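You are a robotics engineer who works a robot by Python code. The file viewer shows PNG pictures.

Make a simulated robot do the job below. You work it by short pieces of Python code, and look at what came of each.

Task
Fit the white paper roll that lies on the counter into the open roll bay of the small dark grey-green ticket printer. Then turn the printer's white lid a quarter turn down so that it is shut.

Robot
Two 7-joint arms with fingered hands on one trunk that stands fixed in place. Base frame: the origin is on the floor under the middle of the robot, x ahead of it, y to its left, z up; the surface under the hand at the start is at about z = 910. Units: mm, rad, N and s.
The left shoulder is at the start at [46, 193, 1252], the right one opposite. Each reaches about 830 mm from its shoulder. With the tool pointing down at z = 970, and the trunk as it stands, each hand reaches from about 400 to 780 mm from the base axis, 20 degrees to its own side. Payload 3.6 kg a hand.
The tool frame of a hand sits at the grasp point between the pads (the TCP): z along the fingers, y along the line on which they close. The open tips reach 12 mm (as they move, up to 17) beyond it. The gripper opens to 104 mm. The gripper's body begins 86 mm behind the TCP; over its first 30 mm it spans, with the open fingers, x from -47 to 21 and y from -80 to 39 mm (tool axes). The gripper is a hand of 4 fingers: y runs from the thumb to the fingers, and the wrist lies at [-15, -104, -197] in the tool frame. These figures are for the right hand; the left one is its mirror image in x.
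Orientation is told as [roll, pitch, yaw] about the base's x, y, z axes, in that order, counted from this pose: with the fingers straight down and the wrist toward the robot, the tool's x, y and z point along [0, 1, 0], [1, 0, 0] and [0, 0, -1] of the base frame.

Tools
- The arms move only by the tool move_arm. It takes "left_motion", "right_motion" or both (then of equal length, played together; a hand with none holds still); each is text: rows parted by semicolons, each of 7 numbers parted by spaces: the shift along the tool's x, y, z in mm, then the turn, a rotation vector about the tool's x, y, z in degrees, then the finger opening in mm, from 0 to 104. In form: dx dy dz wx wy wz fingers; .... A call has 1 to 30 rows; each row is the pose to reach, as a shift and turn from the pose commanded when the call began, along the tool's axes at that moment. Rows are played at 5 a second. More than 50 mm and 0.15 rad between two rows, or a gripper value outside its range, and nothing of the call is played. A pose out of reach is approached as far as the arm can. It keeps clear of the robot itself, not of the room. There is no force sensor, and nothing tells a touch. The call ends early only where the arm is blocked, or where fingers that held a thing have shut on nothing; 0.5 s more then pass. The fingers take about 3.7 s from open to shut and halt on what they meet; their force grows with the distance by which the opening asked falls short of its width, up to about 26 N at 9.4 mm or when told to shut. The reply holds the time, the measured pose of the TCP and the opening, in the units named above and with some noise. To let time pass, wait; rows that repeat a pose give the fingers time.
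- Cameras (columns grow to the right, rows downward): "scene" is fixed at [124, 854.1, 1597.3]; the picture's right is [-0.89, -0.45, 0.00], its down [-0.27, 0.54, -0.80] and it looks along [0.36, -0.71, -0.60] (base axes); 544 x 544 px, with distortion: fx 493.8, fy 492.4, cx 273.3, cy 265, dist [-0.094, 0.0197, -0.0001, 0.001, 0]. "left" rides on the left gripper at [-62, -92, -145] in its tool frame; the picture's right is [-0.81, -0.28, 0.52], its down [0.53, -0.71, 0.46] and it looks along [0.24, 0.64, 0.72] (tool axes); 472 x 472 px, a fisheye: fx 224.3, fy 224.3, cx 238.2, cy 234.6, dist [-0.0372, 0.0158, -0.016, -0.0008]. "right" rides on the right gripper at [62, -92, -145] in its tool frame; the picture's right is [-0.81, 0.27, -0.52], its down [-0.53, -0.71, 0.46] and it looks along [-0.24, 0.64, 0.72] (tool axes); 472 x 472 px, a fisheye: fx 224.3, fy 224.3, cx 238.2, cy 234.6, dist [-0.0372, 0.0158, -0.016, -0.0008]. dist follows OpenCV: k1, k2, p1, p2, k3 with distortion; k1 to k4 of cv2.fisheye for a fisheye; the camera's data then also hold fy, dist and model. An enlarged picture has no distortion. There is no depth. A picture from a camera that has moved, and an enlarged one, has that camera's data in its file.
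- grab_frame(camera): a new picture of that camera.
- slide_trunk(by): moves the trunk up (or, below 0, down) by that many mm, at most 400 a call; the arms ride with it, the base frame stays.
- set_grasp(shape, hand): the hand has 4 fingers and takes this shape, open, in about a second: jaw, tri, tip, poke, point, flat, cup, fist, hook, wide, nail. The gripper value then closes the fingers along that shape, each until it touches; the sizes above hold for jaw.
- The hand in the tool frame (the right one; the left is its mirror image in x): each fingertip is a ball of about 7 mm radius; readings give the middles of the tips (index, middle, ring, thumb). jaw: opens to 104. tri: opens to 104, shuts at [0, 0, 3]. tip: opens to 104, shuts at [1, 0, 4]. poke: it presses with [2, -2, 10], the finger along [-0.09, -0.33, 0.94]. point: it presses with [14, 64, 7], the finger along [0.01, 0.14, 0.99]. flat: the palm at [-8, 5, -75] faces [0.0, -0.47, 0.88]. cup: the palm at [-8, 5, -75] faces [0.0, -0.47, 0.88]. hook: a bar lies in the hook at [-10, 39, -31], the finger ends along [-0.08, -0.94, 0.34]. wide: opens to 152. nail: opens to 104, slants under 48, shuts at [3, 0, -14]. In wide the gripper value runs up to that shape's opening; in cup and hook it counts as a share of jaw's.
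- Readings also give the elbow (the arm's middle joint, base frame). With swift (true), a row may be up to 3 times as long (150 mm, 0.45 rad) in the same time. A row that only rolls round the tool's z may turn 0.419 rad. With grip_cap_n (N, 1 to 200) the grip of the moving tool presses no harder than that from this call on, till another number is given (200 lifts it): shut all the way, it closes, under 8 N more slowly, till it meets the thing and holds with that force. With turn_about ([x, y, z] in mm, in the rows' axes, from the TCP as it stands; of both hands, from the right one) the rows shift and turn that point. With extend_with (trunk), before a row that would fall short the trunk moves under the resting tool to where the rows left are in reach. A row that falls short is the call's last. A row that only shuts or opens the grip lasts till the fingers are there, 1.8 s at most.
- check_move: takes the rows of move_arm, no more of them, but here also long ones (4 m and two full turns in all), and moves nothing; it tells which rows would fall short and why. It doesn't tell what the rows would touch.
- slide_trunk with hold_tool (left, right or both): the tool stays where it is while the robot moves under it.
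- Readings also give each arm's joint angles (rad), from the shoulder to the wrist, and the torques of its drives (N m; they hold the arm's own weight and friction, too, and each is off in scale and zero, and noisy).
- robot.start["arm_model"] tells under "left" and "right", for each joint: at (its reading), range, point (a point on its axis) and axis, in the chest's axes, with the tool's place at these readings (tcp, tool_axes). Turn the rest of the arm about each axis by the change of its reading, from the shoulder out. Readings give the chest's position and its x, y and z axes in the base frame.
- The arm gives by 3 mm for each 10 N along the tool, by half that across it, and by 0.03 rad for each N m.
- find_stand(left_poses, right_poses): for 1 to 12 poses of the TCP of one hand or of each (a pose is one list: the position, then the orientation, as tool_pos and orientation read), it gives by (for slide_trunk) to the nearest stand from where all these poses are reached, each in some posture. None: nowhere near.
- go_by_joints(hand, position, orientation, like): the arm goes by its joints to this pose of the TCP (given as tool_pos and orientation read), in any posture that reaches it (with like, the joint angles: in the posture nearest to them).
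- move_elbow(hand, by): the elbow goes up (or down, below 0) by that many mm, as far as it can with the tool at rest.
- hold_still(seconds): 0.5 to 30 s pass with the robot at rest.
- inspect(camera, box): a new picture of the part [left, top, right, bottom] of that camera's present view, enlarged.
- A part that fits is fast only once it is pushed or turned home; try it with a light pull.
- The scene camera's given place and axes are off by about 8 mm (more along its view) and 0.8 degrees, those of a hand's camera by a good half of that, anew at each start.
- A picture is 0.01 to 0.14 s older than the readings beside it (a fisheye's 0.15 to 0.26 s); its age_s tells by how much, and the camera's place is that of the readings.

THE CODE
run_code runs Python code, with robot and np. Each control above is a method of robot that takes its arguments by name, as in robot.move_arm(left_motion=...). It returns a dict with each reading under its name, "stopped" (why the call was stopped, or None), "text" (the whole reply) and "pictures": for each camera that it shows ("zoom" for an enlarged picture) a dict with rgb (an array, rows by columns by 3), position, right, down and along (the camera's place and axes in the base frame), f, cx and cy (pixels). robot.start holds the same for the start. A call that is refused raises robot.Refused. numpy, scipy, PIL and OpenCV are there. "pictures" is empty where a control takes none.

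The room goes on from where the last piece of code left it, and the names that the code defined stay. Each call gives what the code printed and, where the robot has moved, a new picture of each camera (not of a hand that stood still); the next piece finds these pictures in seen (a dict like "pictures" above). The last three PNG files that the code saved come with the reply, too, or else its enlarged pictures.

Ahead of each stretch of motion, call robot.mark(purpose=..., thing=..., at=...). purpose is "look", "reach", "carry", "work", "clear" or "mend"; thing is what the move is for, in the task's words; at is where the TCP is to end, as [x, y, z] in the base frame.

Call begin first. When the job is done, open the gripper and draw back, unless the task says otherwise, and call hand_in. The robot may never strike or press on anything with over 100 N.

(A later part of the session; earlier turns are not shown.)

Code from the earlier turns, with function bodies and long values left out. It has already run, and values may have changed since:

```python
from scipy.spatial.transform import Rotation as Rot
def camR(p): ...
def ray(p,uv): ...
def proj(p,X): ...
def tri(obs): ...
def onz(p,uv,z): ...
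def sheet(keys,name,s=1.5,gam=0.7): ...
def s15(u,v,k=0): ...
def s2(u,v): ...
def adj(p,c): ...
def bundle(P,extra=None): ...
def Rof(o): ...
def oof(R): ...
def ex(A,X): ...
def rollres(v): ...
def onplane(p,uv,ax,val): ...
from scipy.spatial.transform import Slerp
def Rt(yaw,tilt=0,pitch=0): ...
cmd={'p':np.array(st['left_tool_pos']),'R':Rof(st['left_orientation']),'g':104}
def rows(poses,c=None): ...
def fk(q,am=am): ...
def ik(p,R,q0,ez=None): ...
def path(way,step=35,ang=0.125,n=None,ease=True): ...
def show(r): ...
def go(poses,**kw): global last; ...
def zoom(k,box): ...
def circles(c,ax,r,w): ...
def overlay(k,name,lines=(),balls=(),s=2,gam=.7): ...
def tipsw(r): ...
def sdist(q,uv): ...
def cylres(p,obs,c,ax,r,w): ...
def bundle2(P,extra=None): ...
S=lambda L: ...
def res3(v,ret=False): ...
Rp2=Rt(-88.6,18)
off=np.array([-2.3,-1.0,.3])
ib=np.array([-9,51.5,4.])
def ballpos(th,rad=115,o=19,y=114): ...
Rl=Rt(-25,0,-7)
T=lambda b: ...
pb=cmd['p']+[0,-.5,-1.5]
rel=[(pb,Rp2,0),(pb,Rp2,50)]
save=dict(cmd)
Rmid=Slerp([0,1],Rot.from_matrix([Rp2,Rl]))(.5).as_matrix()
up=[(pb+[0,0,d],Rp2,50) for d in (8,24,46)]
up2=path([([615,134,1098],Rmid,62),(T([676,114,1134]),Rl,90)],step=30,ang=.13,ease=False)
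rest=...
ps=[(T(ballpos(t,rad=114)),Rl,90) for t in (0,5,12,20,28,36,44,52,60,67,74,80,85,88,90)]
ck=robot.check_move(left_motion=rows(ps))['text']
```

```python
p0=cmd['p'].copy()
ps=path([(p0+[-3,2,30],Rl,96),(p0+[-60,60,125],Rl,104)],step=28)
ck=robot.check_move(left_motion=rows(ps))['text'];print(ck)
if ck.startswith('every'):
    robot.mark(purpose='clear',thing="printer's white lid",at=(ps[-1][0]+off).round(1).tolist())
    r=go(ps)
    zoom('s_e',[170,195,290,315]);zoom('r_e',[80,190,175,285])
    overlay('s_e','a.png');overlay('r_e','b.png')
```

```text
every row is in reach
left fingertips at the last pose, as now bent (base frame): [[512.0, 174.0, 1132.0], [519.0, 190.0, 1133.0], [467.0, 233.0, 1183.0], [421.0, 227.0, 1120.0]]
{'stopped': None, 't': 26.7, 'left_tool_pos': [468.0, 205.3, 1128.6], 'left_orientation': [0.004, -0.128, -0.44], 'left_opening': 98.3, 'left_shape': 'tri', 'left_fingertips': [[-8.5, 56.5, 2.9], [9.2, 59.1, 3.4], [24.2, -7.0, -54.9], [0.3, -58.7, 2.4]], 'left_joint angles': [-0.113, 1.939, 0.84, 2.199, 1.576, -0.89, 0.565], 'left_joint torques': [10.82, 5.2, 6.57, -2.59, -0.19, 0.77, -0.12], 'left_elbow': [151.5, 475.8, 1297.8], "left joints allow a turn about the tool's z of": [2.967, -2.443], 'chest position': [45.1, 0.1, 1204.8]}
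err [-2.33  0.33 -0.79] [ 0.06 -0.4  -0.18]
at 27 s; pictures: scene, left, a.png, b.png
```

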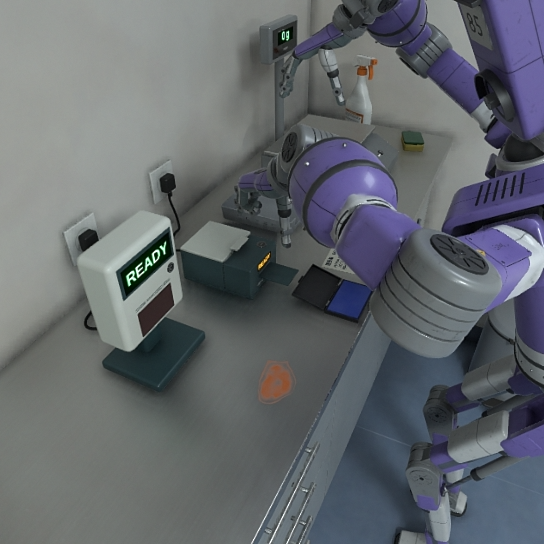

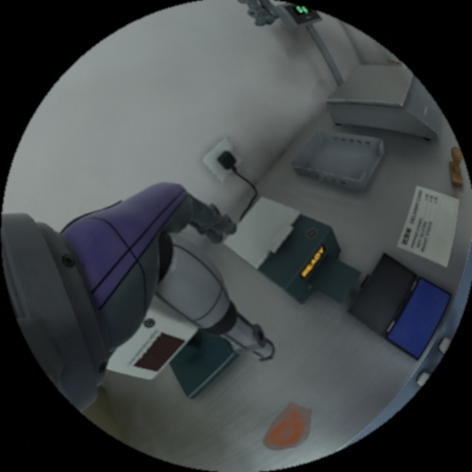

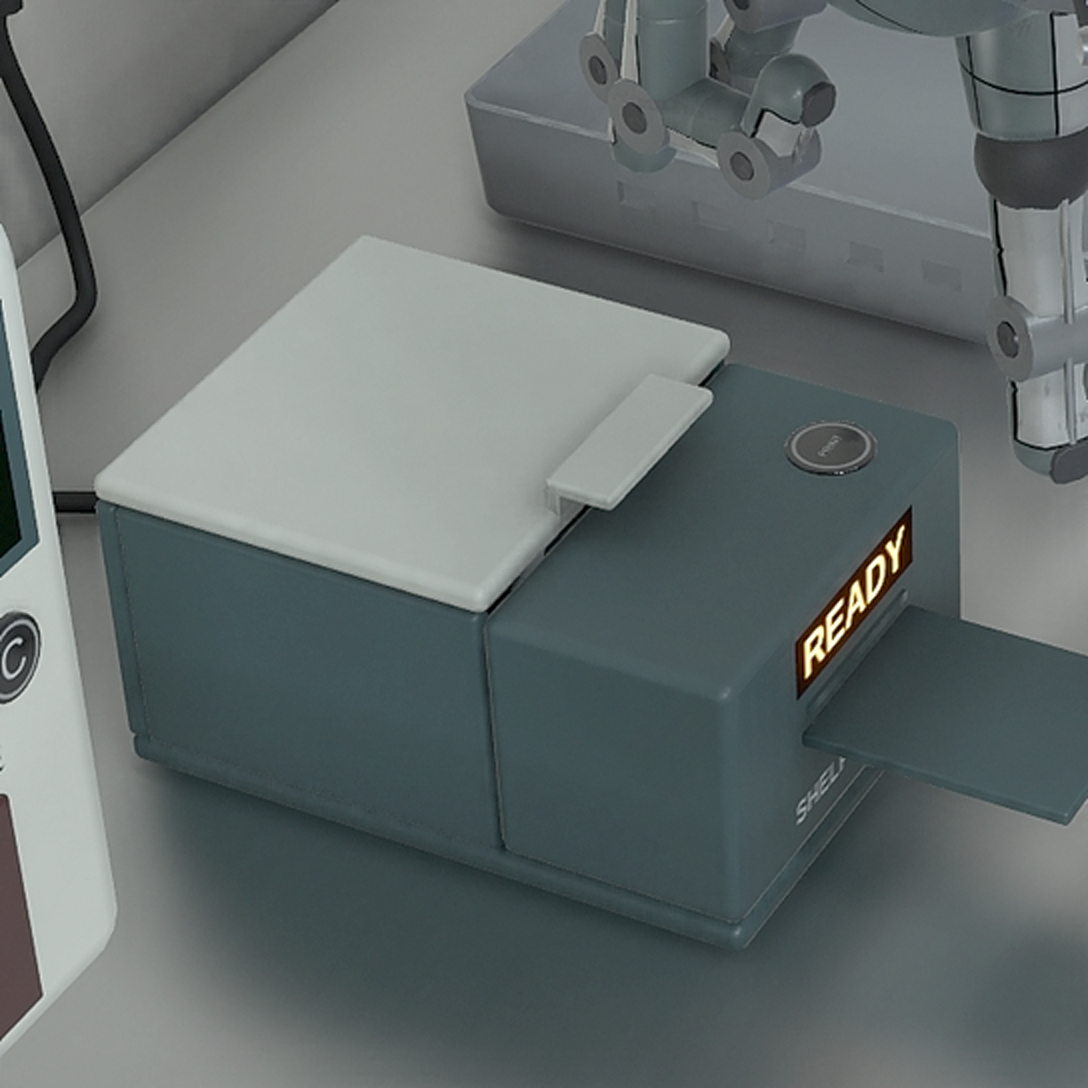

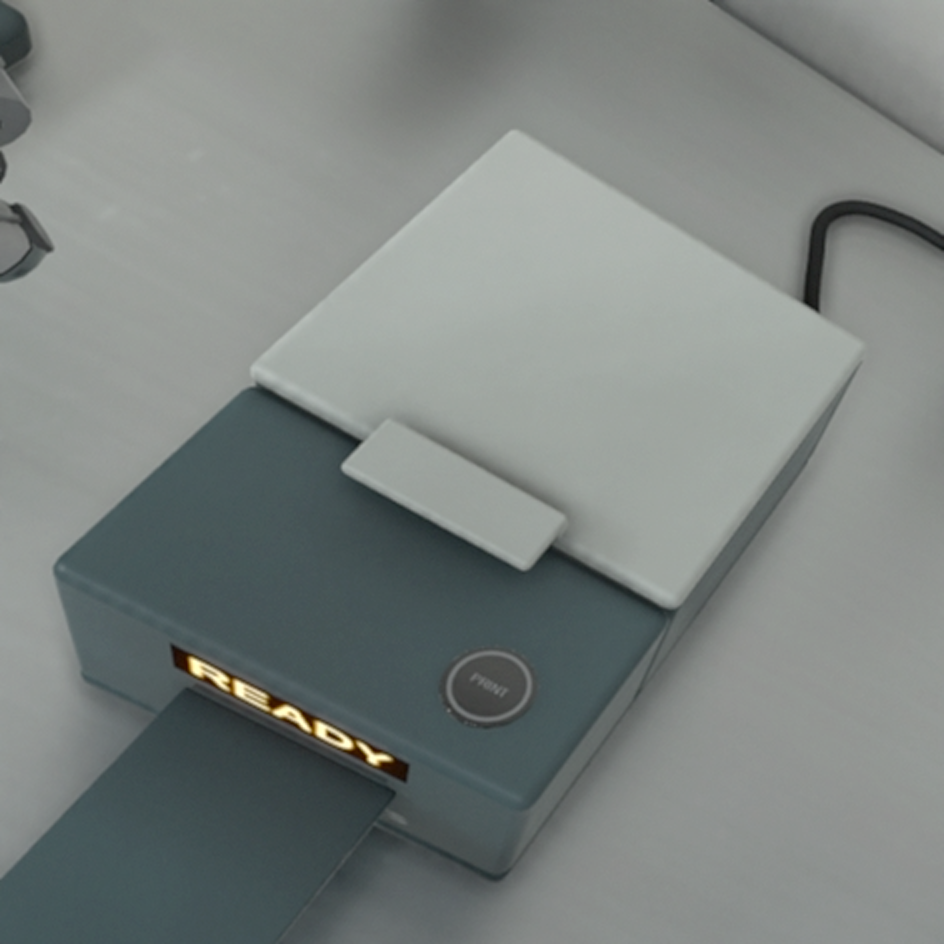

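Request:
hand_in()

```text
Handed in.
```

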